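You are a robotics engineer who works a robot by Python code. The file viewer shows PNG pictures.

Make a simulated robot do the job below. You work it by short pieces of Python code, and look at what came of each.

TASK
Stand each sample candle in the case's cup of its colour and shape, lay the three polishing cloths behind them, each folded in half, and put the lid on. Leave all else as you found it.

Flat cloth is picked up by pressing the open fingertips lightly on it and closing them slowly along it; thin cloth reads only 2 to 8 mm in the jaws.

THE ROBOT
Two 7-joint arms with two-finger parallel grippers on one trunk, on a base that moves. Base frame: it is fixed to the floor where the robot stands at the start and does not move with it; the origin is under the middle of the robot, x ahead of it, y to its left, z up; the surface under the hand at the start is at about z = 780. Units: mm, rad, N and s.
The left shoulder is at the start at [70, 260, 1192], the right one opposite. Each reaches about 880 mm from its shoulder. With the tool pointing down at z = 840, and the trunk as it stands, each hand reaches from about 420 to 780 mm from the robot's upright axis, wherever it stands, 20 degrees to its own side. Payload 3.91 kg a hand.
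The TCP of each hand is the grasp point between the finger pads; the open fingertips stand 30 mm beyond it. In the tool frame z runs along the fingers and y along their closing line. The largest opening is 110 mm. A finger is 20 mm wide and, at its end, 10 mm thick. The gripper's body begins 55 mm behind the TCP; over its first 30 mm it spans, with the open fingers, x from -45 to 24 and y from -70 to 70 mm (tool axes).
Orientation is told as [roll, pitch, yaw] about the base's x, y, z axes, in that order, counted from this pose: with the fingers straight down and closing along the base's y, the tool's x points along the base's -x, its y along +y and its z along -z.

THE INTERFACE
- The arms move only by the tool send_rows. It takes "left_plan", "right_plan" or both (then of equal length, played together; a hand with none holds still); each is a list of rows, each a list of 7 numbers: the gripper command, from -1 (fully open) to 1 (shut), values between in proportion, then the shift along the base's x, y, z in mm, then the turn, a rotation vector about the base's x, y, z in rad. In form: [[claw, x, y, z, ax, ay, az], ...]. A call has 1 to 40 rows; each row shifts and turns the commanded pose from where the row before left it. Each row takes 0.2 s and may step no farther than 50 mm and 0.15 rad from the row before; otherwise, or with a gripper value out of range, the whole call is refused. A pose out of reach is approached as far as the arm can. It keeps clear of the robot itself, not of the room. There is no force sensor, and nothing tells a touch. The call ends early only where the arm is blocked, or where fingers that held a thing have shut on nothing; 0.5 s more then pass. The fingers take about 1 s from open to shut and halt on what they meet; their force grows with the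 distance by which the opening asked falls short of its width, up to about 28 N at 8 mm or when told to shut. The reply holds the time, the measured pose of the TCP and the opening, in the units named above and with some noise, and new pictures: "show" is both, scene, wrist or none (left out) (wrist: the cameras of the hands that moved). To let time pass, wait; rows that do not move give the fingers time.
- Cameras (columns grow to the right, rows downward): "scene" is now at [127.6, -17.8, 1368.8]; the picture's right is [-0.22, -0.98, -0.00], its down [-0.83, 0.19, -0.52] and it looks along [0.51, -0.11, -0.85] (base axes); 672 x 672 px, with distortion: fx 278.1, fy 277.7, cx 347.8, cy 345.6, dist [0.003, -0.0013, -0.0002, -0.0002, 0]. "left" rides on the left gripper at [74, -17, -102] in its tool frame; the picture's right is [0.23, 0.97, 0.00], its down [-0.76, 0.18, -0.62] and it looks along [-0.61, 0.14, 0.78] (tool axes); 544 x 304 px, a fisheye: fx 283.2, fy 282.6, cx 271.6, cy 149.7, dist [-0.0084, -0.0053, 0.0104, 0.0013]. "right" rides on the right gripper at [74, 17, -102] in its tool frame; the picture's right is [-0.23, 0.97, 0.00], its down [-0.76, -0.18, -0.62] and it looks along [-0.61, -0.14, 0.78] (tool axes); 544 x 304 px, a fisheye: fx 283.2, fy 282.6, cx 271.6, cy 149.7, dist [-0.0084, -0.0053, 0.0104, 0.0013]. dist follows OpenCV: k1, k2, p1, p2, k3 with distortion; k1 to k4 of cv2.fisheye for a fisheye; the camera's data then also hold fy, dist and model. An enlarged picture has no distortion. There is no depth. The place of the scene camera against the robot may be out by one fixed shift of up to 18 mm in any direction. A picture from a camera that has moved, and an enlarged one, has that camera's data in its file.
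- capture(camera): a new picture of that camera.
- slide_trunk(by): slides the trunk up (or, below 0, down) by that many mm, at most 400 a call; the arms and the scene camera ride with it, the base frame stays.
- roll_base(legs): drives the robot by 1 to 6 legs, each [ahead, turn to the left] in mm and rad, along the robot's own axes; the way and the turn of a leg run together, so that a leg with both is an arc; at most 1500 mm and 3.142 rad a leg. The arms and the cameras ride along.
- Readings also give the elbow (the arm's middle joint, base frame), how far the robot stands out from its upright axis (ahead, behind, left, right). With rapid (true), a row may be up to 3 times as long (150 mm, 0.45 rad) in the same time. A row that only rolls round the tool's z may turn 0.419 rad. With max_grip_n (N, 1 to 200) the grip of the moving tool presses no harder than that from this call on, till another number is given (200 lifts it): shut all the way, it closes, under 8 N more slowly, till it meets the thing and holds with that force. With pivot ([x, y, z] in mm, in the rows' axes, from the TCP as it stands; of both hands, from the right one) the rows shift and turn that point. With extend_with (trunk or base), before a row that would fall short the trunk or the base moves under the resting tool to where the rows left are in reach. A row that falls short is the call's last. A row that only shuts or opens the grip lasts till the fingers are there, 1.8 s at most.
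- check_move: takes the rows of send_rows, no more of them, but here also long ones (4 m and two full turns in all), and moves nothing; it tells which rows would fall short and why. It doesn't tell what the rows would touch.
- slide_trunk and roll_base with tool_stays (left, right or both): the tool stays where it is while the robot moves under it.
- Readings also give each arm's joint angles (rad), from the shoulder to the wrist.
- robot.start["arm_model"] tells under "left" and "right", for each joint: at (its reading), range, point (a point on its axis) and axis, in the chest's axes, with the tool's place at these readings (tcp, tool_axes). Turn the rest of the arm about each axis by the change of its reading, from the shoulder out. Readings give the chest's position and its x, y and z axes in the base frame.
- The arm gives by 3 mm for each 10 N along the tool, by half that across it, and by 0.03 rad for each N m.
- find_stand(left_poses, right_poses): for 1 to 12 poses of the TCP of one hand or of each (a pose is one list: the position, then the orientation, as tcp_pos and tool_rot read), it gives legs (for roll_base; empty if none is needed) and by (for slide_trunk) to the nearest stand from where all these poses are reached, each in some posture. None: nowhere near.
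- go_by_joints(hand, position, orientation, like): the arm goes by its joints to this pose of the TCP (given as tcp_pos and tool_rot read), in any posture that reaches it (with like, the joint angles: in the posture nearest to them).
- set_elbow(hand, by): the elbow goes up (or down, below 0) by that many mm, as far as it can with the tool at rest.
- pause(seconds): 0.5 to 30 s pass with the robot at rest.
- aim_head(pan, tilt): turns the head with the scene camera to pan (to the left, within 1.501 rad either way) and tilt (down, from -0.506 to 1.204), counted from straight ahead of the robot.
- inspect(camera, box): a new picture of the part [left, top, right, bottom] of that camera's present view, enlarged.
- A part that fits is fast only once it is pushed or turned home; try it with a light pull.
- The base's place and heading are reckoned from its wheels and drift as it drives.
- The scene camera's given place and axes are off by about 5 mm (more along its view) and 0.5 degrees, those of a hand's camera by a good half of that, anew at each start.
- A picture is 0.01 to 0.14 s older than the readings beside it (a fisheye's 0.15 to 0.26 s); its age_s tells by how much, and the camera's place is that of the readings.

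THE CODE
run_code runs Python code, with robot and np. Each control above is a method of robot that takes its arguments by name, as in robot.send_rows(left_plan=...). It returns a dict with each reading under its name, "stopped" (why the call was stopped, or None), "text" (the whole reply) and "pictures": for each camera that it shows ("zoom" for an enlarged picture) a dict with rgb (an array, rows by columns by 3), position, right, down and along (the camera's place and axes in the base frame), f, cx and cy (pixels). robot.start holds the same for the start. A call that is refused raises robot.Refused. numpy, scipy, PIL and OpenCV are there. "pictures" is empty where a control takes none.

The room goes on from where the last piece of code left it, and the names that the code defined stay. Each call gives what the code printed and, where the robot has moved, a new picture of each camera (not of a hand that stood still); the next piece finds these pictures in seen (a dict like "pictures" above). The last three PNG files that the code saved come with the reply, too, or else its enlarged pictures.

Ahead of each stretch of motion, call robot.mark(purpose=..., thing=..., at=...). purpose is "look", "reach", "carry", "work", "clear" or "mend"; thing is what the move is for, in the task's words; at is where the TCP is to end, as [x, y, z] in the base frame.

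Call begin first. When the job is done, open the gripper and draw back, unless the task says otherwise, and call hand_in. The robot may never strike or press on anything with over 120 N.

Request:
begin()

```text
The code runs in /workdir/runs/start0.
clock: 0.0
left_tcp_pos: [386.1, -23.5, 1076.6]
left_tool_rot: [0.0, 0.0, 0.0]
left_width: 110.0
left_joint angles: [2.475, -0.138, -2.121, 1.974, -0.6, 0.586, -2.56]
left_elbow: [312.0, 182.0, 1474.0]
right_tcp_pos: [371.7, -523.0, 992.5]
right_tool_rot: [0.0, -0.002, 0.0]
right_width: 110.0
right_joint angles: [-0.36, 2.039, 0.14, 2.072, -1.136, 0.258, 2.248]
right_elbow: [160.0, -596.0, 1344.0]
trunk travel left (down, up): [-702.0, 238.0]
robot x, y, heading: [0.7, 2.9, -0.004]
stands out: [440.0, 280.0, 320.0, 680.0]
chest position: [0.2, -0.3, 1191.7]
chest axes: [[1.0, 0.0, -0.0001], [0.0, 1.0, 0.0003], [0.0001, -0.0003, 1.0]]
head pan, tilt: [-0.222, 1.023]
at 0 s; pictures: scene, right, left
```

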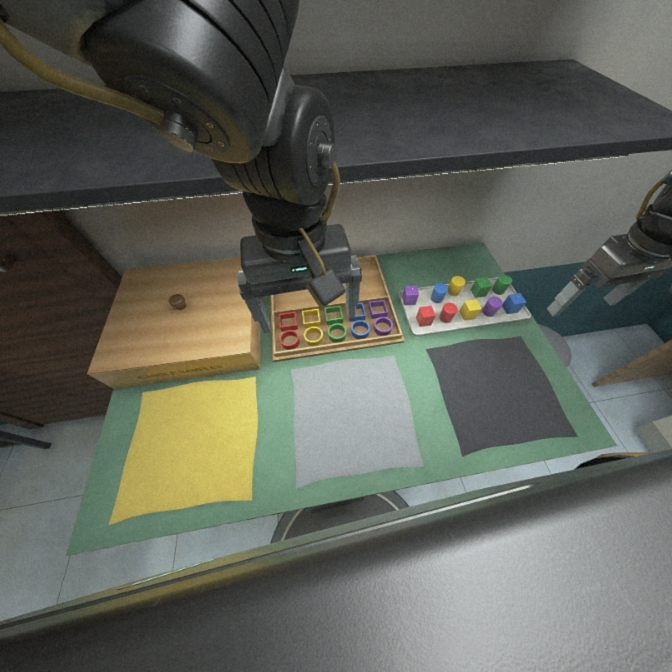

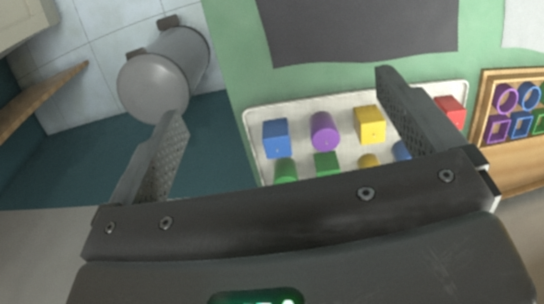

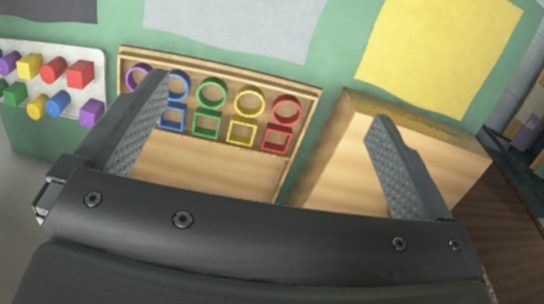

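```python
import numpy as np, cv2
from PIL import Image
print(robot.start.keys())
print(robot.start['text'] if 'text' in robot.start else '')
for k,v in robot.start['pictures'].items():
    print(k,{a:(b if a!='rgb' else b.shape) for a,b in v.items()})
print(robot.start['arm_model'])
z1=robot.inspect(camera='scene',box=[255,240,415,400])
z2=robot.inspect(camera='scene',box=[390,230,550,390])
z3=robot.inspect(camera='scene',box=[70,220,290,440])
for z in (z1,z2,z3):
    print({a:(b if a!='rgb' else b.shape) for a,b in z['pictures']['zoom'].items()})
```

```text
dict_keys(['stopped', 'text', 'clock', 'left_tcp_pos', 'left_tool_rot', 'left_width', 'left_joint angles', 'left_elbow', 'right_tcp_pos', 'right_tool_rot', 'right_width', 'right_joint angles', 'right_elbow', 'trunk travel left (down, up)', 'robot x, y, heading', 'stands out', 'chest position', 'chest axes', 'head pan, tilt', 'pictures', 'arm_model'])
clock: 0.0
left_tcp_pos: [386.1, -23.5, 1076.6]
left_tool_rot: [0.0, 0.0, 0.0]
left_width: 110.0
left_joint angles: [2.475, -0.138, -2.121, 1.974, -0.6, 0.586, -2.56]
left_elbow: [312.0, 182.0, 1474.0]
right_tcp_pos: [371.7, -523.0, 992.5]
right_tool_rot: [0.0, -0.002, 0.0]
right_width: 110.0
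right_joint angles: [-0.36, 2.039, 0.14, 2.072, -1.136, 0.258, 2.248]
right_elbow: [160.0, -596.0, 1344.0]
trunk travel left (down, up): [-702.0, 238.0]
robot x, y, heading: [0.7, 2.9, -0.004]
stands out: [440.0, 280.0, 320.0, 680.0]
chest position: [0.2, -0.3, 1191.7]
chest axes: [[1.0, 0.0, -0.0001], [0.0, 1.0, 0.0003], [0.0001, -0.0003, 1.0]]
head pan, tilt: [-0.222, 1.023]
scene {'position': array([ 127.6,  -17.8, 1368.8]), 'right': array([-2.197e-01, -9.756e-01, -2.000e-04]), 'down': array([-0.8332,  0.1878, -0.5202]), 'along': array([ 0.5075, -0.1141, -0.8541]), 'f': 278.1, 'cx': 347.8, 'cy': 345.6, 'fy': 277.7, 'dist': array([ 0.003 , -0.0013, -0.0002, -0.0002,  0.    ]), 'model': 'radial', 'age_s': 0.047, 'rgb': (672, 672, 3)}
right {'position': array([ 298.3, -505.5, 1094.7]), 'right': array([ 0.2269,  0.9739, -0.0016]), 'down': array([ 0.7621, -0.1766,  0.6229]), 'along': array([ 0.6064, -0.1426, -0.7823]), 'f': 283.2, 'cx': 271.6, 'cy': 149.7, 'fy': 282.6, 'dist': array([-0.0084, -0.0053,  0.0104,  0.0013]), 'model': 'fisheye', 'age_s': 0.168, 'rgb': (304, 544, 3)}
left {'position': array([ 311.9,  -40.5, 1178.9]), 'right': array([-2.280e-01,  9.737e-01,  3.000e-04]), 'down': array([0.763 , 0.1785, 0.6212]), 'along': array([ 0.6048,  0.1419, -0.7837]), 'f': 283.2, 'cx': 271.6, 'cy': 149.7, 'fy': 282.6, 'dist': array([-0.0084, -0.0053,  0.0104,  0.0013]), 'model': 'fisheye', 'age_s': 0.215, 'rgb': (304, 544, 3)}
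{'left': {'at': [2.4754, -0.13718, -2.12023, 1.97467, -0.60109, 0.58661, -2.55987], 'range': [[-1.15192, 2.96706], [-0.40143, 2.56563], [-2.56563, 2.56563], [0.03491, 2.51327], [-1.46608, 1.46608], [-2.00713, 2.00713], [-3.00197, 3.00197]], 'point': [[69.8, 188.1, 0.0], [69.8, 260.5, 0.0], [139.3, 245.0, 88.4], [312.0, 182.6, 281.9], [350.0, 0.5, 139.6], [385.8, -23.0, 75.1], [385.8, -23.0, 20.1]], 'axis': [[0.0, -1.0, 0.0003], [-0.7863, 0.0002, 0.6179], [-0.6121, 0.1366, -0.7789], [0.7147, 0.5172, -0.4709], [-0.6959, 0.4576, -0.5535], [0.5494, 0.8356, 0.0002], [0.0, -0.0002, 1.0]], 'slides': [False, False, False, False, False, False, False], 'tcp': [385.8, -23.0, -114.9], 'tool_axes': [[-1.0, -0.0001, 0.0], [-0.0001, 1.0, 0.0002], [0.0, 0.0002, -1.0]]}, 'right': {'at': [-0.35971, 2.03785, 0.1391, 2.0724, -1.13534, 0.25883, 2.24868], 'range': [[-1.15192, 2.96706], [-0.40143, 2.56563], [-2.56563, 2.56563], [0.03491, 2.51327], [-1.46608, 1.46608], [-2.00713, 2.00713], [-3.00197, 3.00197]], 'point': [[69.8, -187.5, 0.1], [69.8, -259.8, 0.1], [87.8, -361.2, 48.0], [159.9, -595.8, 152.5], [358.5, -506.8, 66.1], [371.1, -522.3, -8.8], [371.2, -522.4, -63.8]], 'axis': [[0.0, -1.0, 0.0003], [-0.936, 0.0001, 0.3519], [0.1584, -0.8928, 0.4216], [0.1813, 0.4461, 0.8764], [0.6056, -0.7529, 0.2579], [0.7791, 0.627, 0.001], [0.002, -0.0009, -1.0]], 'slides': [False, False, False, False, False, False, False], 'tcp': [371.5, -522.5, -198.8], 'tool_axes': [[-1.0, 0.0003, -0.002], [0.0003, 1.0, -0.0009], [0.002, -0.0009, -1.0]]}}
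{'position': array([ 127.6,  -17.8, 1368.8]), 'right': array([-2.197e-01, -9.756e-01, -2.000e-04]), 'down': array([-0.8332,  0.1878, -0.5202]), 'along': array([ 0.5075, -0.1141, -0.8541]), 'f': 1166.6, 'cx': 389.6, 'cy': 443.3, 'age_s': 0.047, 'rgb': (672, 672, 3)}
{'position': array([ 127.6,  -17.8, 1368.8]), 'right': array([-2.197e-01, -9.756e-01, -2.000e-04]), 'down': array([-0.8332,  0.1878, -0.5202]), 'along': array([ 0.5075, -0.1141, -0.8541]), 'f': 1167.1, 'cx': -176.6, 'cy': 485.4, 'age_s': 0.047, 'rgb': (672, 672, 3)}
{'position': array([ 127.6,  -17.8, 1368.8]), 'right': array([-2.197e-01, -9.756e-01, -2.000e-04]), 'down': array([-0.8332,  0.1878, -0.5202]), 'along': array([ 0.5075, -0.1141, -0.8541]), 'f': 849.0, 'cx': 847.1, 'cy': 383.3, 'age_s': 0.047, 'rgb': (672, 672, 3)}
at 0 s; pictures: 002_zoom.png, 003_zoom.png, 004_zoom.png
```

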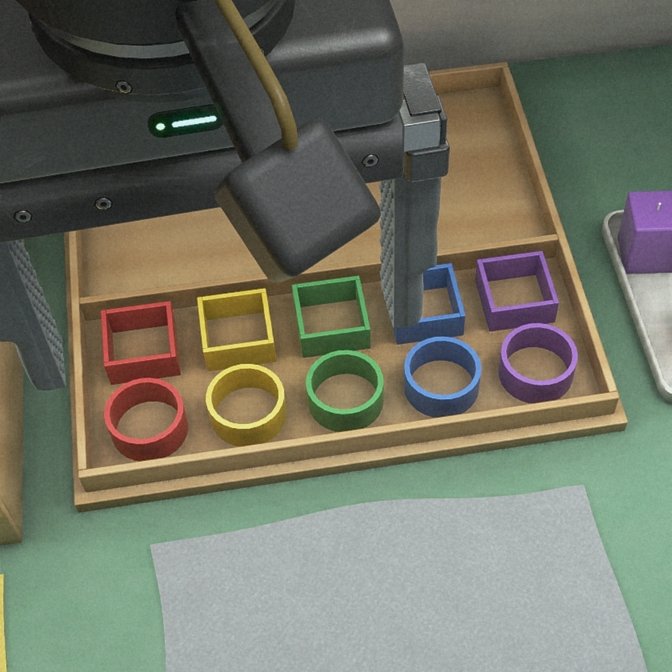

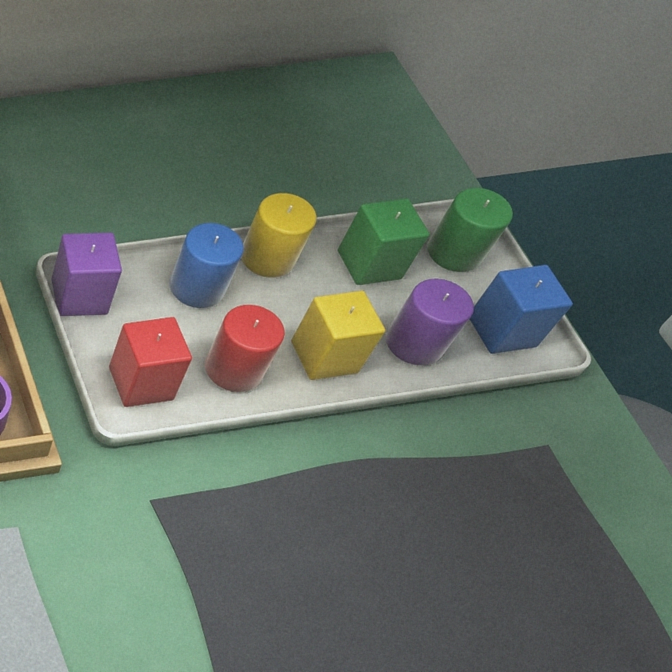

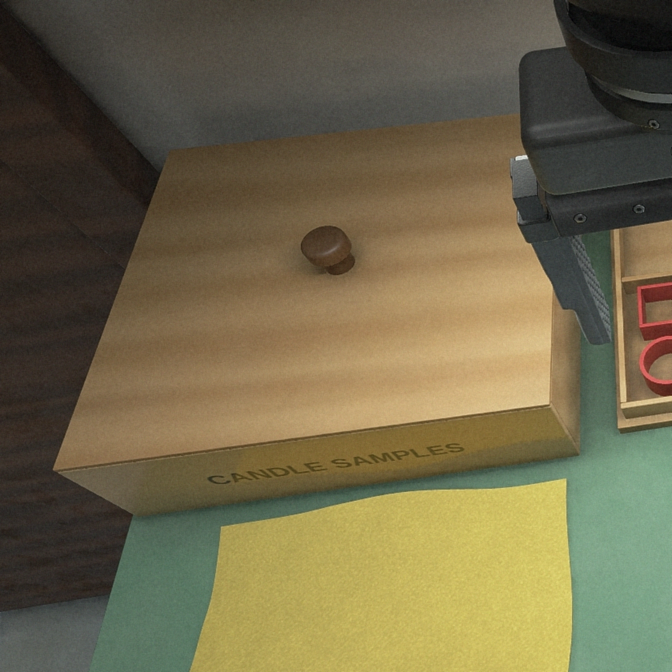

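```python
import os
def ray(p,u,v):
    f=p['f']; fy=p.get('fy',f)
    x=(u-p['cx'])/f; y=(v-p['cy'])/fy
    m=p.get('model')
    if m=='fisheye':
        q=cv2.fisheye.undistortPoints(np.array([[[x,y]]],float),np.eye(3),np.array(p['dist'],float))[0,0]; x,y=q
    elif m=='radial':
        q=cv2.undistortPoints(np.array([[[x,y]]],float),np.eye(3),np.array(p['dist'],float))[0,0]; x,y=q
    d=x*np.array(p['right'])+y*np.array(p['down'])+np.array(p['along'])
    return np.array(p['position'],float),d/np.linalg.norm(d)
def onz(p,u,v,z):
    o,d=ray(p,u,v); return o+d*(z-o[2])/d[2]
def proj(p,P):
    P=np.atleast_2d(np.array(P,float))-np.array(p['position'])
    c=np.stack([P@np.array(p['right']),P@np.array(p['down']),P@np.array(p['along'])],1)
    f=p['f']; fy=p.get('fy',f); K=np.array([[f,0,p['cx']],[0,fy,p['cy']],[0,0,1.]])
    m=p.get('model')
    if m=='fisheye':
        r=np.hypot(c[:,0],c[:,1]); th=np.arctan2(r,c[:,2]); k=p['dist']
        td=th*(1+k[0]*th**2+k[1]*th**4+k[2]*th**6+k[3]*th**8)
        s=td/np.maximum(r,1e-9)
        return np.stack([f*c[:,0]*s+p['cx'],fy*c[:,1]*s+p['cy']],1)
    D=np.array(p['dist'],float) if m=='radial' else np.zeros(5)
    return cv2.projectPoints(c.reshape(-1,1,3),np.zeros(3),np.zeros(3),K,D)[0][:,0]
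def tri(obs):
    A=np.zeros((3,3)); b=np.zeros(3); R=[]
    for p,u,v in obs:
        o,d=ray(p,u,v); M=np.eye(3)-np.outer(d,d); A+=M; b+=M@o; R.append((o,M))
    X=np.linalg.solve(A,b)
    return X,[round(float(np.linalg.norm(M@(X-o))),1) for o,M in R]
np.set_printoptions(precision=1,suppress=True,linewidth=160)
S0=robot.start['pictures']
Z1,Z2,Z3=[z['pictures']['zoom'] for z in (z1,z2,z3)]
for n,uv in dict(tabFL=(68,554),tabFR=(617,446),tabBR=(484,242),y1=(143,391),y2=(256,377),y3=(252,500),y4=(110,523),g1=(291,369),g2=(394,355),g3=(423,467),g4=(297,487),k1=(426,349),k2=(521,336),k3=(577,437),k4=(463,456)).items():
    print(n,onz(S0['scene'],*uv,780))
L1=robot.inspect(camera='left',box=[105,30,335,210])['pictures']['zoom']
L2=robot.inspect(camera='left',box=[0,10,150,160])['pictures']['zoom']
R1=robot.inspect(camera='right',box=[230,50,480,200])['pictures']['zoom']
for z in (L1,L2,R1): print({a:(b if a!='rgb' else b.shape) for a,b in z.items()})
```

```text
tabFL [176.6 458.6 780. ]
tabFR [ 124.2 -576.9  780. ]
tabBR [ 761.1 -607.7  780. ]
y1 [461.8 379.7 780. ]
y2 [440.9 129.9 780. ]
y3 [189.5 150.1 780. ]
y4 [208.8 398.4 780. ]
g1 [443.8  48.4 780. ]
g2 [ 426.7 -200.   780. ]
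g3 [ 173.3 -178.8  780. ]
g4 [192.6  66.1 780. ]
k1 [ 425.6 -282.   780. ]
k2 [ 408.9 -530.2  780. ]
k3 [ 157.8 -509.1  780. ]
k4 [ 175.  -263.9  780. ]
{'position': array([ 311.9,  -40.5, 1178.9]), 'right': array([-0.2,  1. ,  0. ]), 'down': array([0.8, 0.2, 0.6]), 'along': array([ 0.6,  0.1, -0.8]), 'f': 562.6, 'cx': 406.7, 'cy': 348.6, 'age_s': 0.215, 'rgb': (544, 544, 3)}
{'position': array([ 311.9,  -40.5, 1178.9]), 'right': array([-0.2,  1. ,  0. ]), 'down': array([0.8, 0.2, 0.6]), 'along': array([ 0.6,  0.1, -0.8]), 'f': 456.0, 'cx': 753.1, 'cy': 453.5, 'age_s': 0.215, 'rgb': (544, 544, 3)}
{'position': array([ 298.3, -505.5, 1094.7]), 'right': array([ 0.2,  1. , -0. ]), 'down': array([ 0.8, -0.2,  0.6]), 'along': array([ 0.6, -0.1, -0.8]), 'f': 485.2, 'cx': 74.9, 'cy': 329.9, 'age_s': 0.168, 'rgb': (544, 544, 3)}
at 0 s; pictures: 005_zoom.png, 006_zoom.png, 007_zoom.png
```

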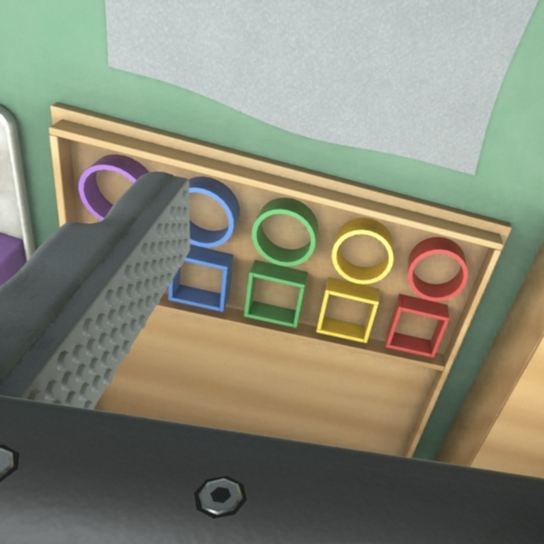

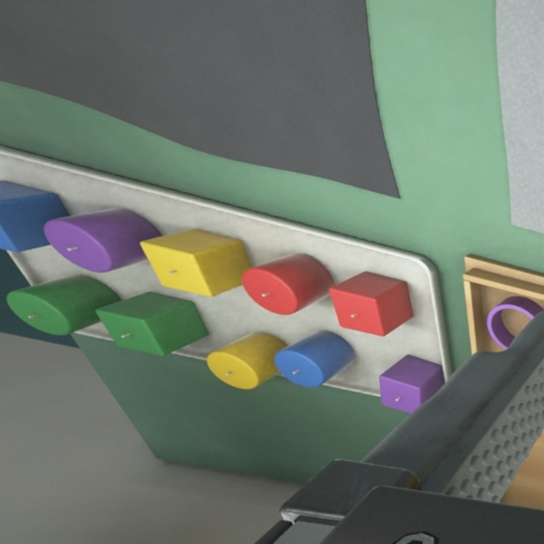

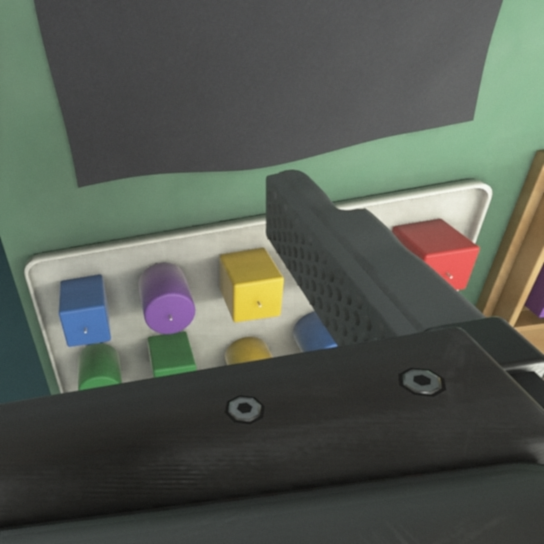

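```python
pts=dict(k1=[(Z2,150,500),(L2,400,197),(R1,473,121)],k2=[(Z2,549,446),(R1,78,186)],g1=[(Z1,151,545),(L1,477,174)],g2=[(Z1,584,486),(L1,108,67),(L2,512,227)],
 redsq=[(Z2,159,341),(L2,349,305),(R1,451,276)],ysq=[(Z2,352,316),(L2,176,270),(R1,258,302)],pcyl=[(Z2,445,301),(L2,76,247),(R1,170,316)])
for n,o in pts.items():
    print(n,tri(o), 'hands:',tri(o[1:]) if len(o)>2 and n!='g2' else '')
    if n in('k1','k2','g1','g2'):
        print('    ',[onz(*a,780) for a in o])
```

```text
k1 (array([ 433.5, -286.7,  779.1]), [7.6, 4.7, 3.8]) hands: (array([ 435.1, -289. ,  783.8]), [0.4, 0.4])
     [array([ 425.6, -281. ,  780. ]), array([ 435.8, -291.3,  780. ]), array([ 437.3, -286.3,  780. ])]
k2 (array([ 417. , -533.5,  776.8]), [6.4, 6.4]) hands: 
     [array([ 408.4, -529.4,  780. ]), array([ 422.6, -532.8,  780. ])]
g1 (array([466.7,  54.3, 733.4]), [0.2, 0.2]) hands: 
     [array([441.7,  48.8, 780. ]), array([450.6,  44.5, 780. ])]
g2 (array([ 442.3, -214.9,  757. ]), [8.9, 4.5, 4.5]) hands: 
     [array([ 424.6, -199.7,  780. ]), array([ 437.2, -209.7,  780. ]), array([ 438.4, -209. ,  780. ])]
redsq (array([ 508.3, -310.3,  830.3]), [8.0, 4.5, 5.1]) hands: (array([ 508.7, -313.4,  834.8]), [1.8, 1.8])
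ysq (array([ 505.1, -429.1,  828.1]), [8.8, 5.4, 3.4]) hands: (array([ 507.7, -430. ,  831.7]), [0.9, 0.9])
pcyl (array([ 501.9, -487.5,  830.2]), [8.7, 5.3, 3.4]) hands: (array([ 504.5, -488.2,  833.8]), [0.9, 0.9])
at 0 s; pictures: none, as the robot has not moved
```

```python
Za=robot.inspect(camera='scene',box=[390,255,470,335])['pictures']['zoom']
Zb=robot.inspect(camera='scene',box=[455,255,535,335])['pictures']['zoom']
Zc=robot.inspect(camera='scene',box=[400,30,672,302])['pictures']['zoom']
sc=S0['scene']
for uv in [(574,60),(300,77),(0,92),(672,110),(672,137),(672,150),(0,194),(0,213),(300,172),(300,186)]:
    o,d=ray(sc,*uv)
    print(uv,[ (o+d*(x-o[0])/d[0]) for x in (500,600,800)])
for uv in [(484,242),(400,252),(375,256),(128,267)]:
    print(uv,onz(sc,*uv,780))
```

```text
(574, 60) [array([ 500. , -363.6, 1268.1]), array([ 600. , -456.4, 1241.1]), array([ 800. , -642.1, 1187. ])]
(300, 77) [array([ 500. ,  -53.2, 1271.6]), array([ 600. ,  -62.7, 1245.5]), array([ 800. ,  -81.7, 1193.3])]
(0, 92) [array([ 500. ,  207.6, 1277.2]), array([ 600. ,  268.2, 1252.6]), array([ 800. ,  389.3, 1203.4])]
(672, 110) [array([ 500. , -566.3, 1208. ]), array([ 600. , -713.6, 1164.8]), array([  800. , -1008.2,  1078.5])]
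(672, 137) [array([ 500. , -609.1, 1171.6]), array([ 600. , -767.9, 1118.7]), array([  800. , -1085.4,  1012.8])]
(672, 150) [array([ 500. , -632.6, 1151.6]), array([ 600. , -797.7, 1093.3]), array([  800. , -1128. ,   976.7])]
(0, 194) [array([ 500. ,  284. , 1196.8]), array([ 600. ,  365. , 1150.6]), array([ 800. ,  527.1, 1058.3])]
(0, 213) [array([ 500. ,  302.6, 1177.3]), array([ 600. ,  388.6, 1125.8]), array([ 800. ,  560.7, 1023. ])]
(300, 172) [array([ 500. ,  -40.2, 1183.8]), array([ 600. ,  -46.2, 1134.1]), array([ 800. ,  -58.2, 1034.7])]
(300, 186) [array([ 500. ,  -37.6, 1166.7]), array([ 600. ,  -42.9, 1112.4]), array([ 800. ,  -53.6, 1003.8])]
(484, 242) [ 761.1 -607.7  780. ]
(400, 252) [ 775.4 -330.4  780. ]
(375, 256) [ 775.  -249.5  780. ]
(128, 267) [890.4 483.8 780. ]
at 0 s; pictures: 008_zoom.png, 009_zoom.png, 010_zoom.png
```

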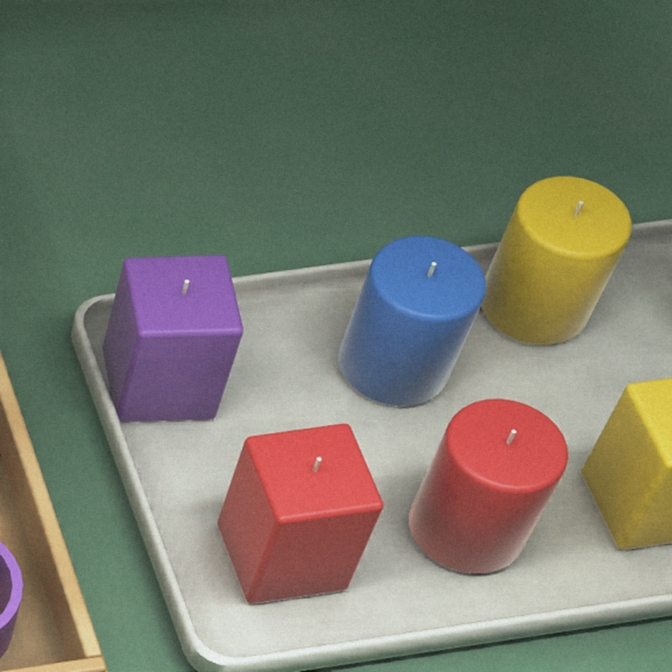

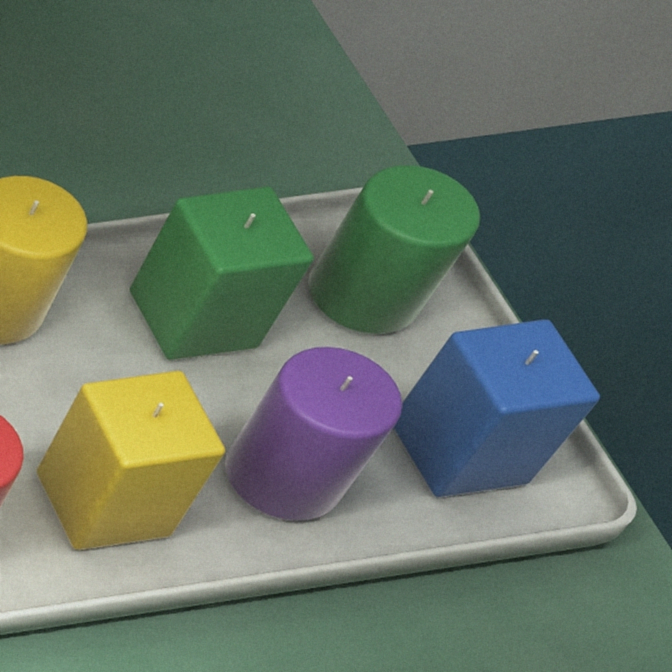

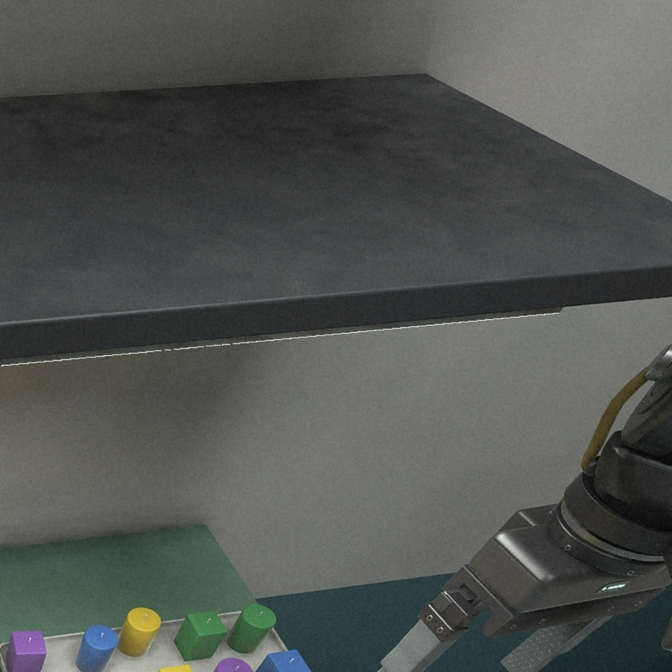

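```python
from scipy.spatial.transform import Rotation as Rot
from scipy.optimize import least_squares, minimize
AM=robot.start['arm_model']
R0=np.diag([-1.,1,-1])
def rpy2R(r): return Rot.from_euler('xyz',r).as_matrix()@R0
def R2rpy(R): return Rot.from_matrix(R@R0.T).as_euler('xyz')
def fk(h,q,chest=(0,0,1191.7),yaw=0.):
    m=AM[h]; R=np.eye(3); t=np.zeros(3); P=[]; A=[]
    for i in range(7):
        p=np.array(m['point'][i]); a=np.array(m['axis'][i]); a=a/np.linalg.norm(a)
        P.append(R@p+t); A.append(R@a)
        Ri=Rot.from_rotvec(a*(q[i]-m['at'][i])).as_matrix()
        t=R@(p-Ri@p)+t; R=R@Ri
    tcp=R@np.array(m['tcp'])+t; T=R@np.array(m['tool_axes']).T
    C=Rot.from_rotvec([0,0,yaw]).as_matrix(); c=np.array(chest)
    return np.array(P)@C.T+c,np.array(A)@C.T,C@tcp+c,C@T
for h in ('left','right'):
    P,A,t,T=fk(h,np.zeros(7)); print(h,'\n',P,'\n',np.round(A,2).tolist(),t,np.round(T,2).tolist())
r=robot.check_move(right_plan=[[0,130,100,-130,0,0,0]])
print(r)
r=robot.check_move(left_plan=[[0,-70,60,-260,0,0,0],[0,-120,0,0,0,0,0]])
print(r)
```

```text
left 
 [[  69.8  188.1 1191.7]
 [  69.8  260.5 1191.7]
 [  69.8  260.5 1078.1]
 [ 100.9  260.3  813.2]
 [  69.9  260.3  581.1]
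 [  69.9  260.2  503.6]
 [  69.9  260.2  448.6]] 
 [[0.0, -1.0, 0.0], [1.0, 0.0, 0.0], [-0.0, 0.0, 1.0], [-0.0, -1.0, 0.0], [1.0, -0.0, 0.0], [-0.0, -1.0, 0.0], [-0.0, 0.0, 1.0]] [ 69.9 260.1 313.6] [[-1.0, 0.0, 0.0], [0.0, 1.0, -0.0], [-0.0, -0.0, -1.0]]
right 
 [[  69.8 -187.5 1191.8]
 [  69.8 -259.8 1191.8]
 [  69.8 -259.8 1078.2]
 [ 100.9 -259.9  813.3]
 [  69.9 -259.9  581.2]
 [  69.9 -260.   503.7]
 [  69.9 -260.   448.7]] 
 [[0.0, -1.0, 0.0], [-1.0, -0.0, -0.0], [0.0, -0.0, -1.0], [-0.0, -1.0, 0.0], [-1.0, 0.0, -0.0], [-0.0, -1.0, 0.0], [0.0, -0.0, -1.0]] [  70.  -260.   313.7] [[-1.0, 0.0, 0.0], [0.0, 1.0, -0.0], [-0.0, -0.0, -1.0]]
{'stopped': None, 'text': 'every row is in reach', 'every row is in reach': '', 'pictures': {}}
{'stopped': None, 'text': 'every row is in reach', 'every row is in reach': '', 'pictures': {}}
at 0 s; pictures: scene
```

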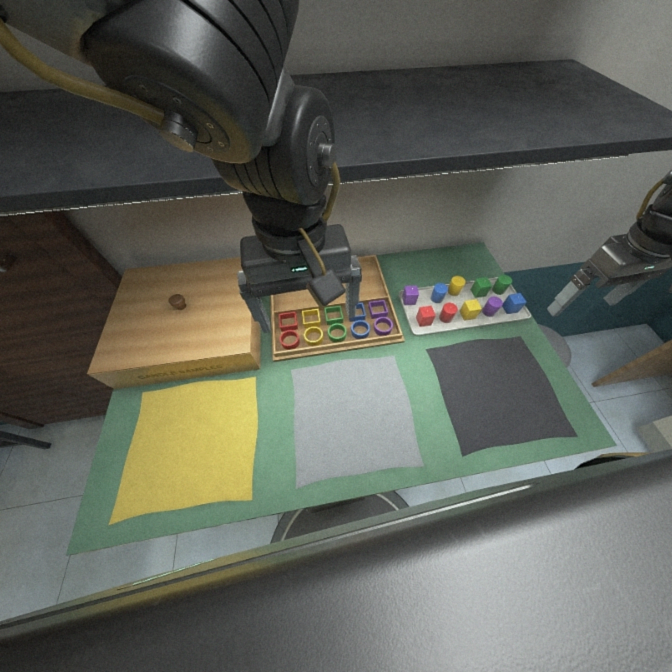

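```python
Zd=robot.inspect(camera='scene',box=[268,290,348,370])['pictures']['zoom']
Ze=robot.inspect(camera='scene',box=[335,280,415,360])['pictures']['zoom']
L3=robot.inspect(camera='left',box=[215,65,325,175])['pictures']['zoom']
```

```text
at 0 s; pictures: 014_zoom.png, 015_zoom.png, 016_zoom.png
```

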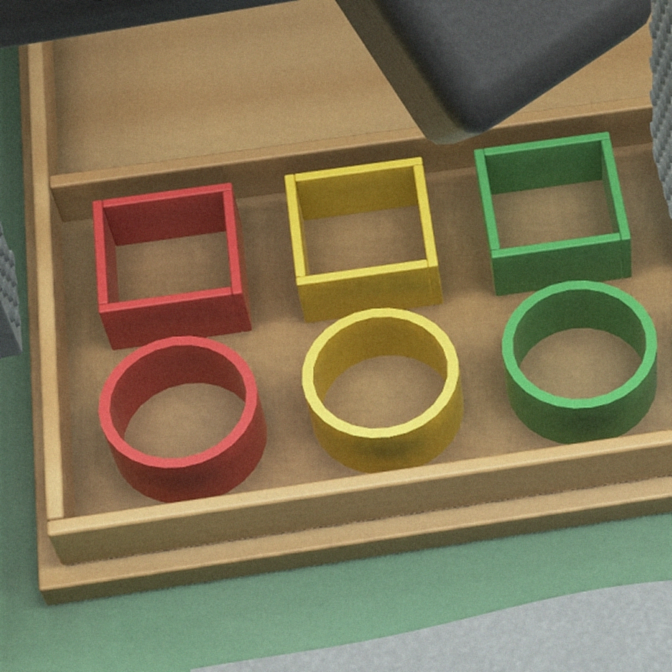

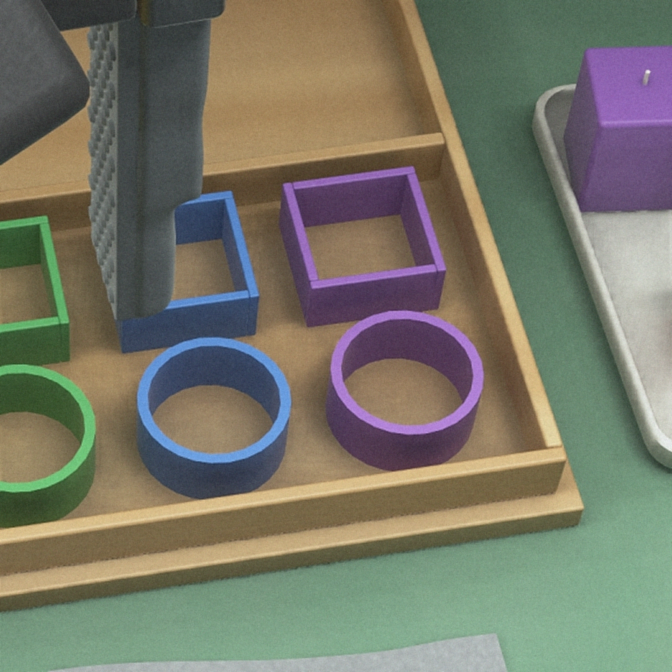

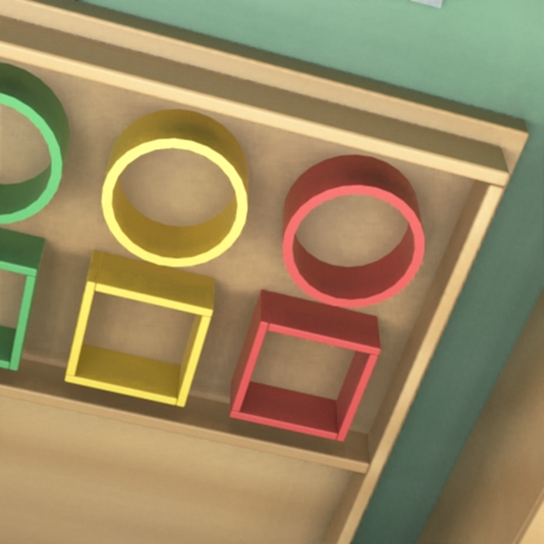

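```python
SH=np.array([11.5,-8.,0.])
def sh(p,s=None):
    q=dict(p); q['position']=np.array(p['position'])+(SH if s is None else s); return q
def height(p,bot,top,zb):
    B=onz(p,*bot,zb); o,d=ray(p,*top)
    t=((B-o)[:2]@d[:2])/(d[:2]@d[:2]); T=o+t*d
    return B,T
zd,ze,za,zb,z3,z1_=sh(Zd),sh(Ze),sh(Za),sh(Zb),sh(Z3),sh(Z1)
B,T=height(zd,(44,604),(39,588),780); print('plate',B,T); zp=T[2]
B,T=height(ze,(580,525),(583,510),780); print('plate',B,T)
print('wall',height(zd,(58,565),(47,521),zp),height(ze,(560,492),(566,453),zp))
print('cup',height(zd,(111,348),(100,305),zp),height(zd,(442,303),(439,266),zp),height(ze,(440,309),(446,270),zp))
zc=808
for n,p,c in [('red',zd,[(93,201),(232,184),(243,293),(100,305)]),('yel',zd,[(285,175),(422,157),(439,266),(296,284)]),('gr',zd,[(474,149),(610,132),(630,238),(491,257)]),('pur',ze,[(282,183),(414,167),(446,270),(310,287)])]:
    Q=np.array([onz(p,*u,zc) for u in c]); print(n,Q.mean(0),np.linalg.norm(Q-np.roll(Q,1,0),axis=1))
for n,c in [('red',[(261,324),(380,350),(344,441),(230,416)]),('yel',[(88,282),(212,310),(184,406),(66,380)])]:
    Q=np.array([onz(L3,*u,zc) for u in c]); print('L',n,Q.mean(0),np.linalg.norm(Q-np.roll(Q,1,0),axis=1))
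print('inner red', [onz(zd,*u,zc) for u in [(104,209),(222,194),(232,285),(111,299)]])
print('round red outer', [onz(zd,*u,zc) for u in [(99,405),(259,398),(180,336),(180,467)]])
print('round red inner', [onz(zd,*u,zc) for u in [(111,405),(247,398),(180,346),(180,457)]])
print('candle',height(za,(248,603),(261,520),783),height(za,(347,591),(383,504),783),height(zb,(75,549),(122,466),783))
zt=833
for n,p,c in [('red',za,[(244,438),(350,424),(383,504),(261,520)]),('pur',za,[(124,258),(227,256),(243,331),(134,333)]),('yel',zb,[(82,383),(184,371),(225,451),(122,466)]),('gr',zb,[(178,198),(272,188),(314,258),(217,271)]),('bl',zb,[(452,332),(550,320),(600,397),(501,413)])]:
    Q=np.array([onz(p,*u,zt) for u in c]); e=(Q[0]-Q[1])+(Q[3]-Q[2]); f=(Q[0]-Q[3])+(Q[1]-Q[2])
    print(n,Q.mean(0),np.linalg.norm(Q-np.roll(Q,1,0),axis=1),np.degrees([np.arctan2(-e[0],e[1]),np.arctan2(f[1],f[0])]))
print('round',[onz(za,*u,zt) for u in [(447,447),(566,462),(506,400),(510,495)]])
print('lid',height(z3,(579,456),(550,405),780),height(z3,(134,516),(53,470),780))
print('case corners',[onz(z1_,*u,zp) for u in [(76,506),(627,423)]],[onz(z1_,*u,zp+20) for u in [(81,472),(618,393),(506,63),(80,298),(558,238)]])
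```

```text
plate [483.6  79.8 780. ] [483.8  79.1 789. ]
plate [ 466.9 -243.5  780. ] [ 467.2 -243.   788. ]
wall (array([490. ,  73.3, 789. ]), array([490.6,  71.1, 812.1])) (array([ 474.1, -238.1,  789. ]), array([ 475. , -236.7,  808.9]))
cup (array([561.4,  51.3, 789. ]), array([561.6,  50. , 810.6])) (array([555.8, -48.5, 789. ]), array([555.8, -49.2, 807.8])) (array([ 546.8, -223.2,  789. ]), array([ 547. , -222.7,  808.3]))
red [581.1  28.7 808. ] [39.1 41.9 41.3 41.8]
yel [577.8 -29.1 808. ] [41.4 41.9 41.9 42.4]
gr [575. -87. 808.] [41.6 42.2 41.2 41.9]
pur [ 569.2 -202.9  808. ] [41.3 42.  41.3 42.1]
L red [580.5  31.  808. ] [40.8 41.7 41.4 42.1]
L yel [577.6 -27.6 808. ] [41.4 41.7 41.8 41.8]
inner red [array([598.8,  45.8, 808. ]), array([596.7,  10.4, 808. ]), array([562.2,  11.7, 808. ]), array([565.,  47., 808.])]
round red outer [array([528.5,  54. , 808. ]), array([520.8,   9.1, 808. ]), array([547.3,  28.7, 808. ]), array([502.6,  33.8, 808. ])]
round red inner [array([527.7,  50.7, 808. ]), array([521.6,  12.4, 808. ]), array([543.8,  29.1, 808. ]), array([505.9,  33.4, 808. ])]
candle (array([ 501.9, -296.3,  783. ]), array([ 504.8, -292.3,  822.2])) (array([ 499.5, -327.6,  783. ]), array([ 499.8, -327.2,  826.2])) (array([ 495.8, -416.4,  783. ]), array([ 496.3, -416. ,  823.7]))
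red [ 511.3 -307.1  833. ] [30.1 32.4 30.  36.4] [-3.5 -7.2]
pur [ 584.6 -294.   833. ] [30.6 32.  30.6 33.1] [-11.3 -12.1]
yel [ 505.  -426.3  833. ] [31.7 31.9 30.8 31.8] [-3.5 -4. ]
gr [ 568.7 -488.3  833. ] [31.2 31.  30.2 31.8] [-3.8 -3.5]
bl [ 499.1 -544.1  833. ] [31.9 31.5 30.7 31.9] [-2.8 -3.4]
round [array([ 510.9, -349.6,  833. ]), array([ 498. , -381.3,  833. ]), array([ 523.7, -373.7,  833. ]), array([ 490.3, -360.4,  833. ])]
lid (array([470.4, 111.8, 780. ]), array([470.7, 110.9, 858. ])) (array([492.8, 436.7, 780. ]), array([493.8, 436. , 856.5]))
case corners [array([482.1,  78.2, 789. ]), array([ 466.6, -242.5,  789. ])] [array([491.2,  70.2, 809. ]), array([ 475.9, -236.6,  809. ]), array([ 758.4, -248.8,  809. ]), array([614. ,  60.3, 809. ]), array([ 596. , -237.2,  809. ])]
at 0 s; pictures: none, as the robot has not moved
```

```python
def toolR(yaw=0,pitch=0,roll=0):
    # degrees; pitch>0: fingers lean forward (wrist toward the robot)
    return (Rot.from_euler('z',yaw,degrees=True)*Rot.from_euler('y',-pitch,degrees=True)*Rot.from_euler('x',roll,degrees=True)).as_matrix()@R0
def jac(h,q,chest):
    P,A,t,T=fk(h,q,chest); J=np.zeros((6,7))
    for i in range(7): J[:3,i]=np.cross(A[i],t-P[i]); J[3:,i]=A[i]*300
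    return J,P,t,T
def ik(h,pos,R,q0,chest=(0,0,1191.7),elz=None,n=60):
    q=np.array(q0,float); rg=np.array(AM[h]['range'])
    for k in range(n):
        J,P,t,T=jac(h,q,chest)
        e=np.r_[np.array(pos)-t,Rot.from_matrix(R@T.T).as_rotvec()*300]
        if elz is not None:
            _,A,_,_=fk(h,q,chest); Je=np.array([np.cross(A[i],P[3]-P[i])[2] if i<3 else 0 for i in range(7)])
            J=np.vstack([J,Je*.5]); e=np.r_[e,(elz-P[3][2])*.5]
        if np.linalg.norm(e)<.05: break
        dq=J.T@np.linalg.solve(J@J.T+np.eye(len(e))*25,e); s=np.abs(dq).max()
        if s>.2: dq*=.2/s
        q=np.clip(q+dq,rg[:,0]+.02,rg[:,1]-.02)
    return q,np.linalg.norm(e)
SHELF=dict(x0=490,slope=.058,zb=1155,zt=1197)
def shelf_d(p):
    dx=max(0,SHELF['x0']+SHELF['slope']*(p[1]+40)-p[0]); dz=max(0,SHELF['zb']-p[2],p[2]-SHELF['zt'])
    return np.hypot(dx,dz)
def clear(h,q,chest=(0,0,1191.7)):
    P,A,t,T=fk(h,q,chest); segs=[(P[1],P[3],65),(P[3],P[4],58),(P[4],P[5],52),(P[5],t-T[:,2]*100,50)]
    return min(shelf_d(a+(b-a)*s)-r for a,b,r in segs for s in np.linspace(0,1,12))
qR=np.array(robot.start['right_joint angles']); qL=np.array(robot.start['left_joint angles'])
def show(h,q,e,chest=(0,0,1191.7)):
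    P,A,t,T=fk(h,q,chest); return f"err {e:5.1f} q {np.round(q,2).tolist()} el {P[3]} j5 {P[4]} clr {clear(h,q,chest):.0f}"
for pitch in (0,20,30):
  for pos in ([575,-560,910],[585,-295,910],[580,30,910],[580,30,840]):
    q,e=ik('right',pos,toolR(-3,pitch),qR); print(pitch,pos,show('right',q,e))
    for ez in (1150,1050):
        q2,e=ik('right',pos,toolR(-3,pitch),q,elz=ez); print('       ',ez,show('right',q2,e))
```

```text
0 [575, -560, 910] err   8.6 q [-1.13, 2.46, 0.29, 1.19, -0.68, 0.64, 2.21] el [ 352.7 -492.6 1291.8] j5 [ 549.7 -521.5 1168.5] clr -58
        1150 err 511.1 q [-0.88, 1.55, 1.81, 2.08, -1.45, 0.08, 2.05] el [  81.1 -638.9 1210.9] j5 [ 212.3 -558.2 1387.3] clr 98
        1050 err 898.3 q [-1.13, 2.55, 2.55, 0.5, -1.45, -1.99, 2.98] el [ 351.3 -457.8 1352.4] j5 [ 509.1 -541.  1504. ] clr 128
0 [585, -295, 910] err  78.4 q [-1.13, 2.55, 0.78, 1.55, -0.95, 0.32, 2.68] el [ 373.8 -454.1 1310.4] j5 [ 553.2 -338.8 1213.6] clr -52
        1150 err 499.4 q [-1.13, 2.38, 2.07, 2.17, -1.45, 0.04, 2.81] el [ 329.1 -500.4 1330.1] j5 [ 332.  -295.2 1442.8] clr 99
        1050 err 642.3 q [-1.13, 2.55, 2.55, 2.49, -1.45, 0.48, 2.97] el [ 351.3 -457.8 1352.4] j5 [ 215.7 -287.9 1439.5] clr 128
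0 [580, 30, 910] err 348.9 q [-1.13, 2.55, 1.26, 1.64, -1.21, 0.13, 2.98] el [ 372.4 -447.8 1323.5] j5 [ 526.8 -271.9 1316.9] clr -50
        1150 err 673.8 q [-1.13, 2.55, 2.55, 2.49, -1.45, 0.08, 2.98] el [ 351.3 -457.8 1352.4] j5 [ 215.7 -287.9 1439.5] clr 128
        1050 err 680.0 q [-1.13, 2.55, 2.55, 2.49, -1.45, 0.11, 2.98] el [ 351.3 -457.8 1352.4] j5 [ 215.7 -287.9 1439.5] clr 128
0 [580, 30, 840] err 387.9 q [-1.13, 2.55, 1.18, 1.67, -1.12, 0.03, 2.98] el [ 373.  -448.5 1321. ] j5 [ 527.4 -274.7 1293.9] clr -50
        1150 err 740.1 q [-1.13, 2.55, 2.55, 2.49, -1.45, -0.0, 2.98] el [ 351.3 -457.8 1352.4] j5 [ 215.7 -287.9 1439.5] clr 128
        1050 err 727.6 q [-1.13, 2.55, 2.55, 2.49, -1.45, 0.1, 2.98] el [ 351.3 -457.8 1352.4] j5 [ 215.7 -287.9 1439.5] clr 128
20 [575, -560, 910] err   0.0 q [-1.04, 2.19, 0.43, 1.5, -0.6, 0.15, 2.18] el [ 281.2 -561.6 1283.9] j5 [ 478.1 -545.4 1158.2] clr -58
        1150 err 404.7 q [-0.87, 1.53, 1.54, 2.05, -1.23, -0.16, 2.03] el [  82.6 -639.2 1201.7] j5 [ 257.2 -569.4 1341.3] clr 33
        1050 err 150.8 q [0.86, 0.84, -0.04, 1.17, -1.45, -0.82, 1.55] el [ 282.7 -540.6 1050.2] j5 [ 478.9 -623.9 1147.2] clr -50
20 [585, -295, 910] err  28.3 q [-1.13, 2.55, 0.73, 1.84, -0.79, -0.15, 2.82] el [ 373.7 -455.1 1309.1] j5 [ 502.8 -309.4 1178.9] clr -58
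        1150 err 437.1 q [-1.13, 2.3, 1.93, 2.33, -1.45, -0.34, 2.97] el [ 314.  -521.6 1318.5] j5 [ 322.  -300.4 1394.6] clr 57
        1050 err 636.9 q [-1.13, 2.55, 2.55, 2.49, -1.45, 0.29, 2.98] el [ 351.3 -457.8 1352.4] j5 [ 215.7 -287.9 1439.5] clr 128
20 [580, 30, 910] err 349.4 q [-1.13, 2.55, 1.29, 1.87, -1.37, -0.26, 2.98] el [ 372.1 -447.5 1324.5] j5 [ 481.9 -241.5 1306.2] clr -50
        1150 err 670.8 q [-1.13, 2.55, 2.55, 2.49, -1.45, -0.12, 2.98] el [ 351.3 -457.8 1352.4] j5 [ 215.7 -287.9 1439.5] clr 128
        1050 err 663.2 q [-1.13, 2.55, 2.55, 2.49, -1.45, -0.03, 2.98] el [ 351.3 -457.8 1352.4] j5 [ 215.7 -287.9 1439.5] clr 128
20 [580, 30, 840] err 396.8 q [-1.13, 2.55, 1.21, 1.89, -1.32, -0.36, 2.98] el [ 372.8 -448.2 1322. ] j5 [ 483.9 -245.6 1284.1] clr -50
        1150 err 742.0 q [-1.13, 2.55, 2.55, 2.49, -1.45, -0.21, 2.98] el [ 351.3 -457.8 1352.4] j5 [ 215.7 -287.9 1439.5] clr 128
        1050 err 728.6 q [-1.13, 2.55, 2.55, 2.49, -1.45, -0.11, 2.98] el [ 351.3 -457.8 1352.4] j5 [ 215.7 -287.9 1439.5] clr 128
30 [575, -560, 910] err   0.0 q [-1.01, 2.08, 0.42, 1.61, -0.47, -0.04, 2.14] el [ 249.9 -584.3 1272.1] j5 [ 442.8 -555.8 1142.5] clr -37
        1150 err 256.9 q [-0.25, 1.56, 0.54, 1.98, -0.96, -0.27, 1.93] el [  98.5 -638.5 1196.9] j5 [ 314.4 -576.8 1263.3] clr -36
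        1050 err   3.1 q [0.69, 1.0, -0.24, 1.45, -1.45, -0.57, 1.58] el [ 227.1 -575.1 1050. ] j5 [ 445.8 -595.4 1131.1] clr -31
30 [585, -295, 910] err  20.3 q [-1.13, 2.55, 0.68, 1.95, -0.7, -0.4, 2.85] el [ 373.5 -456.2 1307.7] j5 [ 479.  -307.  1161.3] clr -58
        1150 err 417.9 q [-1.13, 2.32, 1.81, 2.41, -1.45, -0.59, 2.98] el [ 319.6 -516.9 1317.2] j5 [ 323.4 -287.7 1364.9] clr 33
        1050 err 640.0 q [-1.13, 2.55, 2.55, 2.49, -1.45, 0.17, 2.98] el [ 351.3 -457.8 1352.4] j5 [ 215.7 -287.9 1439.5] clr 128
30 [580, 30, 910] err 361.4 q [-1.13, 2.55, 1.26, 1.98, -1.45, -0.41, 2.98] el [ 372.3 -447.8 1323.6] j5 [ 462.9 -234.3 1291.1] clr -50
        1150 err 676.6 q [-1.13, 2.55, 2.55, 2.49, -1.45, -0.24, 2.98] el [ 351.3 -457.8 1352.4] j5 [ 215.7 -287.9 1439.5] clr 128
        1050 err 666.9 q [-1.13, 2.55, 2.55, 2.49, -1.45, -0.15, 2.98] el [ 351.3 -457.8 1352.4] j5 [ 215.7 -287.9 1439.5] clr 128
30 [580, 30, 840] err 414.2 q [-1.13, 2.55, 1.18, 1.99, -1.45, -0.49, 2.98] el [ 372.9 -448.4 1321.3] j5 [ 464.6 -239.  1270.9] clr -52
        1150 err 751.4 q [-1.13, 2.55, 2.55, 2.49, -1.45, -0.34, 2.98] el [ 351.3 -457.8 1352.4] j5 [ 215.7 -287.9 1439.5] clr 128
        1050 err 736.7 q [-1.13, 2.55, 2.55, 2.49, -1.45, -0.23, 2.98] el [ 351.3 -457.8 1352.4] j5 [ 215.7 -287.9 1439.5] clr 128
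at 0 s; pictures: none, as the robot has not moved
```

```python
def rodr(a,th):
    K=np.array([[0,-a[2],a[1]],[a[2],0,-a[0]],[-a[1],a[0],0]]); return np.eye(3)+np.sin(th)*K+(1-np.cos(th))*K@K
_M={h:dict(p=np.array(AM[h]['point']),a=np.array(AM[h]['axis'])/np.linalg.norm(AM[h]['axis'],axis=1)[:,None],at=np.array(AM[h]['at']),t=np.array(AM[h]['tcp']),T=np.array(AM[h]['tool_axes']).T,rg=np.array(AM[h]['range'])) for h in AM}
def fk(h,q,chest=(0,0,1191.7),yaw=0.):
    m=_M[h]; R=np.eye(3); t=np.zeros(3); P=np.zeros((7,3)); A=np.zeros((7,3))
    for i in range(7):
        p=m['p'][i]; a=m['a'][i]; P[i]=R@p+t; A[i]=R@a; Ri=rodr(a,q[i]-m['at'][i]); t=R@(p-Ri@p)+t; R=R@Ri
    c=np.array(chest,float); C=rodr([0,0,1.],yaw)
    return P@C.T+c,A@C.T,C@(R@m['t']+t)+c,C@R@m['T']
def jac(h,q,chest):
    P,A,t,T=fk(h,q,chest); return np.vstack([np.cross(A,t-P).T,A.T*300]),P,t,T
def family(h,pos,R,chest,seeds=None):
    # all postures on the natural branch, by following the null space
    out=[]
    for s in seeds or [[.5,.6,0,1.4,0,0,0],[.6,.9,-.5 ,1.3,-.8,-.5,1.],[.6,.9,.5,1.3,.8,-.5,-1.],[.3,.3,0,1.5,0,-1.2,0]]:
        q,e=ik(h,pos,R,s,chest,n=100)
        if e<.5: break
    else: return out
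    out=[q]
    for sg in (1,-1):
        qq=q.copy(); prev=None
        for k in range(60):
            J=jac(h,qq,chest)[0]; n=np.linalg.svd(J)[2][-1]
            n=n*sg*np.sign(n[1]) if prev is None else n*np.sign(n@prev); prev=n
            q2,e=ik(h,pos,R,qq+.1*n,chest,n=15)
            if e>.5 or np.abs(q2-qq).max()<.02: break
            qq=q2; out.append(qq) if sg>0 else out.insert(0,qq)
    return out
for cz in (1191.7,1090,1000):
  ch=(0,0,cz)
  for pitch in (0,25):
    for pos in ([575,-560,905],[585,-295,905],[580,30,905],[520,-200,835]):
        F=family('right',pos,toolR(-3,pitch),ch)
        if not F: print(cz,pitch,pos,'none'); continue
        c=[clear('right',q,ch) for q in F]; ez=[fk('right',q,ch)[0][3][2] for q in F]
        ok=[z for z,cc in zip(ez,c) if cc>15]
        print(cz,pitch,pos,'elz range',round(min(ez)),round(max(ez)),'ok',(round(min(ok)),round(max(ok))) if ok else None,show('right',F[int(np.argmax(c))],0,ch))
```

```text
1191.7 0 [575, -560, 905] elz range 1196 1258 ok None err   0.0 q [1.89, 0.77, -2.54, 1.1, -0.98, 0.53, 2.0] el [ 347.5 -510.2 1258.2] j5 [ 560.6 -523.9 1162.1] clr -58
1191.7 0 [585, -295, 905] elz range 1200 1310 ok None err   0.0 q [1.98, 0.39, -2.55, 1.55, -0.77, 0.39, 2.76] el [ 406.8 -389.1 1310. ] j5 [ 558.4 -282.5 1166.8] clr -58
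1191.7 0 [580, 30, 905] elz range 1196 1244 ok None err   0.0 q [1.76, -0.23, -2.14, 1.06, -1.11, 0.45, 2.97] el [ 429.1 -148.3 1244.4] j5 [ 547.    37.6 1164.8] clr -58
1191.7 0 [520, -200, 835] elz range 1135 1244 ok None err   0.0 q [1.41, 0.48, -1.63, 1.65, -1.45, -0.15, 2.79] el [ 415.7 -405.9 1134.8] j5 [ 530.6 -204.6 1101.6] clr -22
1191.7 25 [575, -560, 905] elz range 1079 1258 ok None err   0.0 q [0.85, 1.05, -0.5, 1.38, -1.45, -0.48, 1.64] el [ 240.4 -579.9 1079.1] j5 [ 466.1 -590.3 1140.4] clr -43
1191.7 25 [585, -295, 905] elz range 1135 1315 ok None err   0.0 q [1.36, 0.75, -1.36, 1.81, -1.45, -0.52, 2.61] el [ 362.4 -495.1 1134.6] j5 [ 505.5 -310.6 1152.1] clr -55
1191.7 25 [580, 30, 905] elz range 920 964 ok (920, 964) err   0.0 q [0.73, -0.16, -0.83, 1.56, 0.29, -1.9, 0.6] el [ 331.6 -178.1  929.1] j5 [ 453.4   -4.7 1028.8] clr 26
1191.7 25 [520, -200, 835] elz range 832 936 ok (832, 936) err   0.0 q [0.71, 0.46, -1.24, 1.97, 1.41, -1.98, -0.12] el [ 306.5 -403.3  931.8] j5 [ 389.2 -185.   949.5] clr 101
1090 0 [575, -560, 905] elz range 1180 1211 ok None err   0.0 q [2.08, 0.74, -2.55, 1.08, -1.2, 0.61, 1.89] el [ 335.4 -503.1 1210.6] j5 [ 563.3 -517.3 1158.6] clr -58
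1090 0 [585, -295, 905] elz range 1188 1274 ok None err   0.0 q [2.18, 0.39, -2.54, 1.58, -0.86, 0.55, 2.74] el [ 376.3 -388.6 1273.8] j5 [ 548.6 -277.1 1161.1] clr -58
1090 0 [580, 30, 905] elz range 1180 1214 ok None err   0.0 q [1.96, -0.22, -2.11, 1.1, -1.17, 0.62, 2.96] el [ 411.8 -150.2 1213.7] j5 [ 536.2   40.3 1158.1] clr -58
1090 0 [520, -200, 835] elz range 1128 1186 ok None err   0.0 q [1.69, 0.49, -1.73, 1.78, -1.45, 0.09, 2.91] el [ 416.7 -409.7 1128.3] j5 [ 513.6 -198.1 1102.2] clr -17
1090 25 [575, -560, 905] elz range 1083 1203 ok None err   0.0 q [2.3, 1.07, -2.55, 1.58, -0.86, 0.12, 2.11] el [ 234.6 -582.9 1202.9] j5 [ 458.5 -546.1 1145. ] clr -48
1090 25 [585, -295, 905] elz range 1139 1286 ok None err   0.0 q [2.26, 0.51, -2.55, 1.95, -0.72, -0.07, 2.91] el [ 347.2 -429.5 1286.3] j5 [ 476.9 -290.6 1149.5] clr -53
1090 25 [580, 30, 905] none
1090 25 [520, -200, 835] none
1000 0 [575, -560, 905] none
1000 0 [585, -295, 905] elz range 1172 1232 ok None err   0.0 q [2.34, 0.36, -2.54, 1.53, -0.95, 0.73, 2.67] el [ 347.4 -376.  1231.8] j5 [ 540.1 -269.  1152.6] clr -58
1000 0 [580, 30, 905] elz range 1155 1187 ok None err   0.0 q [2.17, -0.27, -2.24, 1.07, -1.09, 0.89, 2.98] el [ 376.8 -136.7 1186.9] j5 [ 520.9   42.7 1143.6] clr -54
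1000 0 [520, -200, 835] elz range 1117 1162 ok None err   0.0 q [1.93, 0.47, -1.79, 1.79, -1.45, 0.3, 2.93] el [ 400.1 -405.9 1117.5] j5 [ 497.9 -193.9 1099.1] clr -7
1000 25 [575, -560, 905] elz range 1077 1155 ok None err   0.0 q [2.48, 1.01, -2.54, 1.52, -1.02, 0.25, 2.09] el [ 224.1 -570.4 1154.9] j5 [ 455.4 -537.  1141.3] clr -43
1000 25 [585, -295, 905] elz range 1127 1249 ok None err   0.0 q [2.46, 0.49, -2.54, 1.92, -0.78, 0.14, 2.9] el [ 305.9 -423.4 1248.6] j5 [ 462.9 -286.  1142.3] clr -40
1000 25 [580, 30, 905] none
1000 25 [520, -200, 835] none
at 0 s; pictures: none, as the robot has not moved
```

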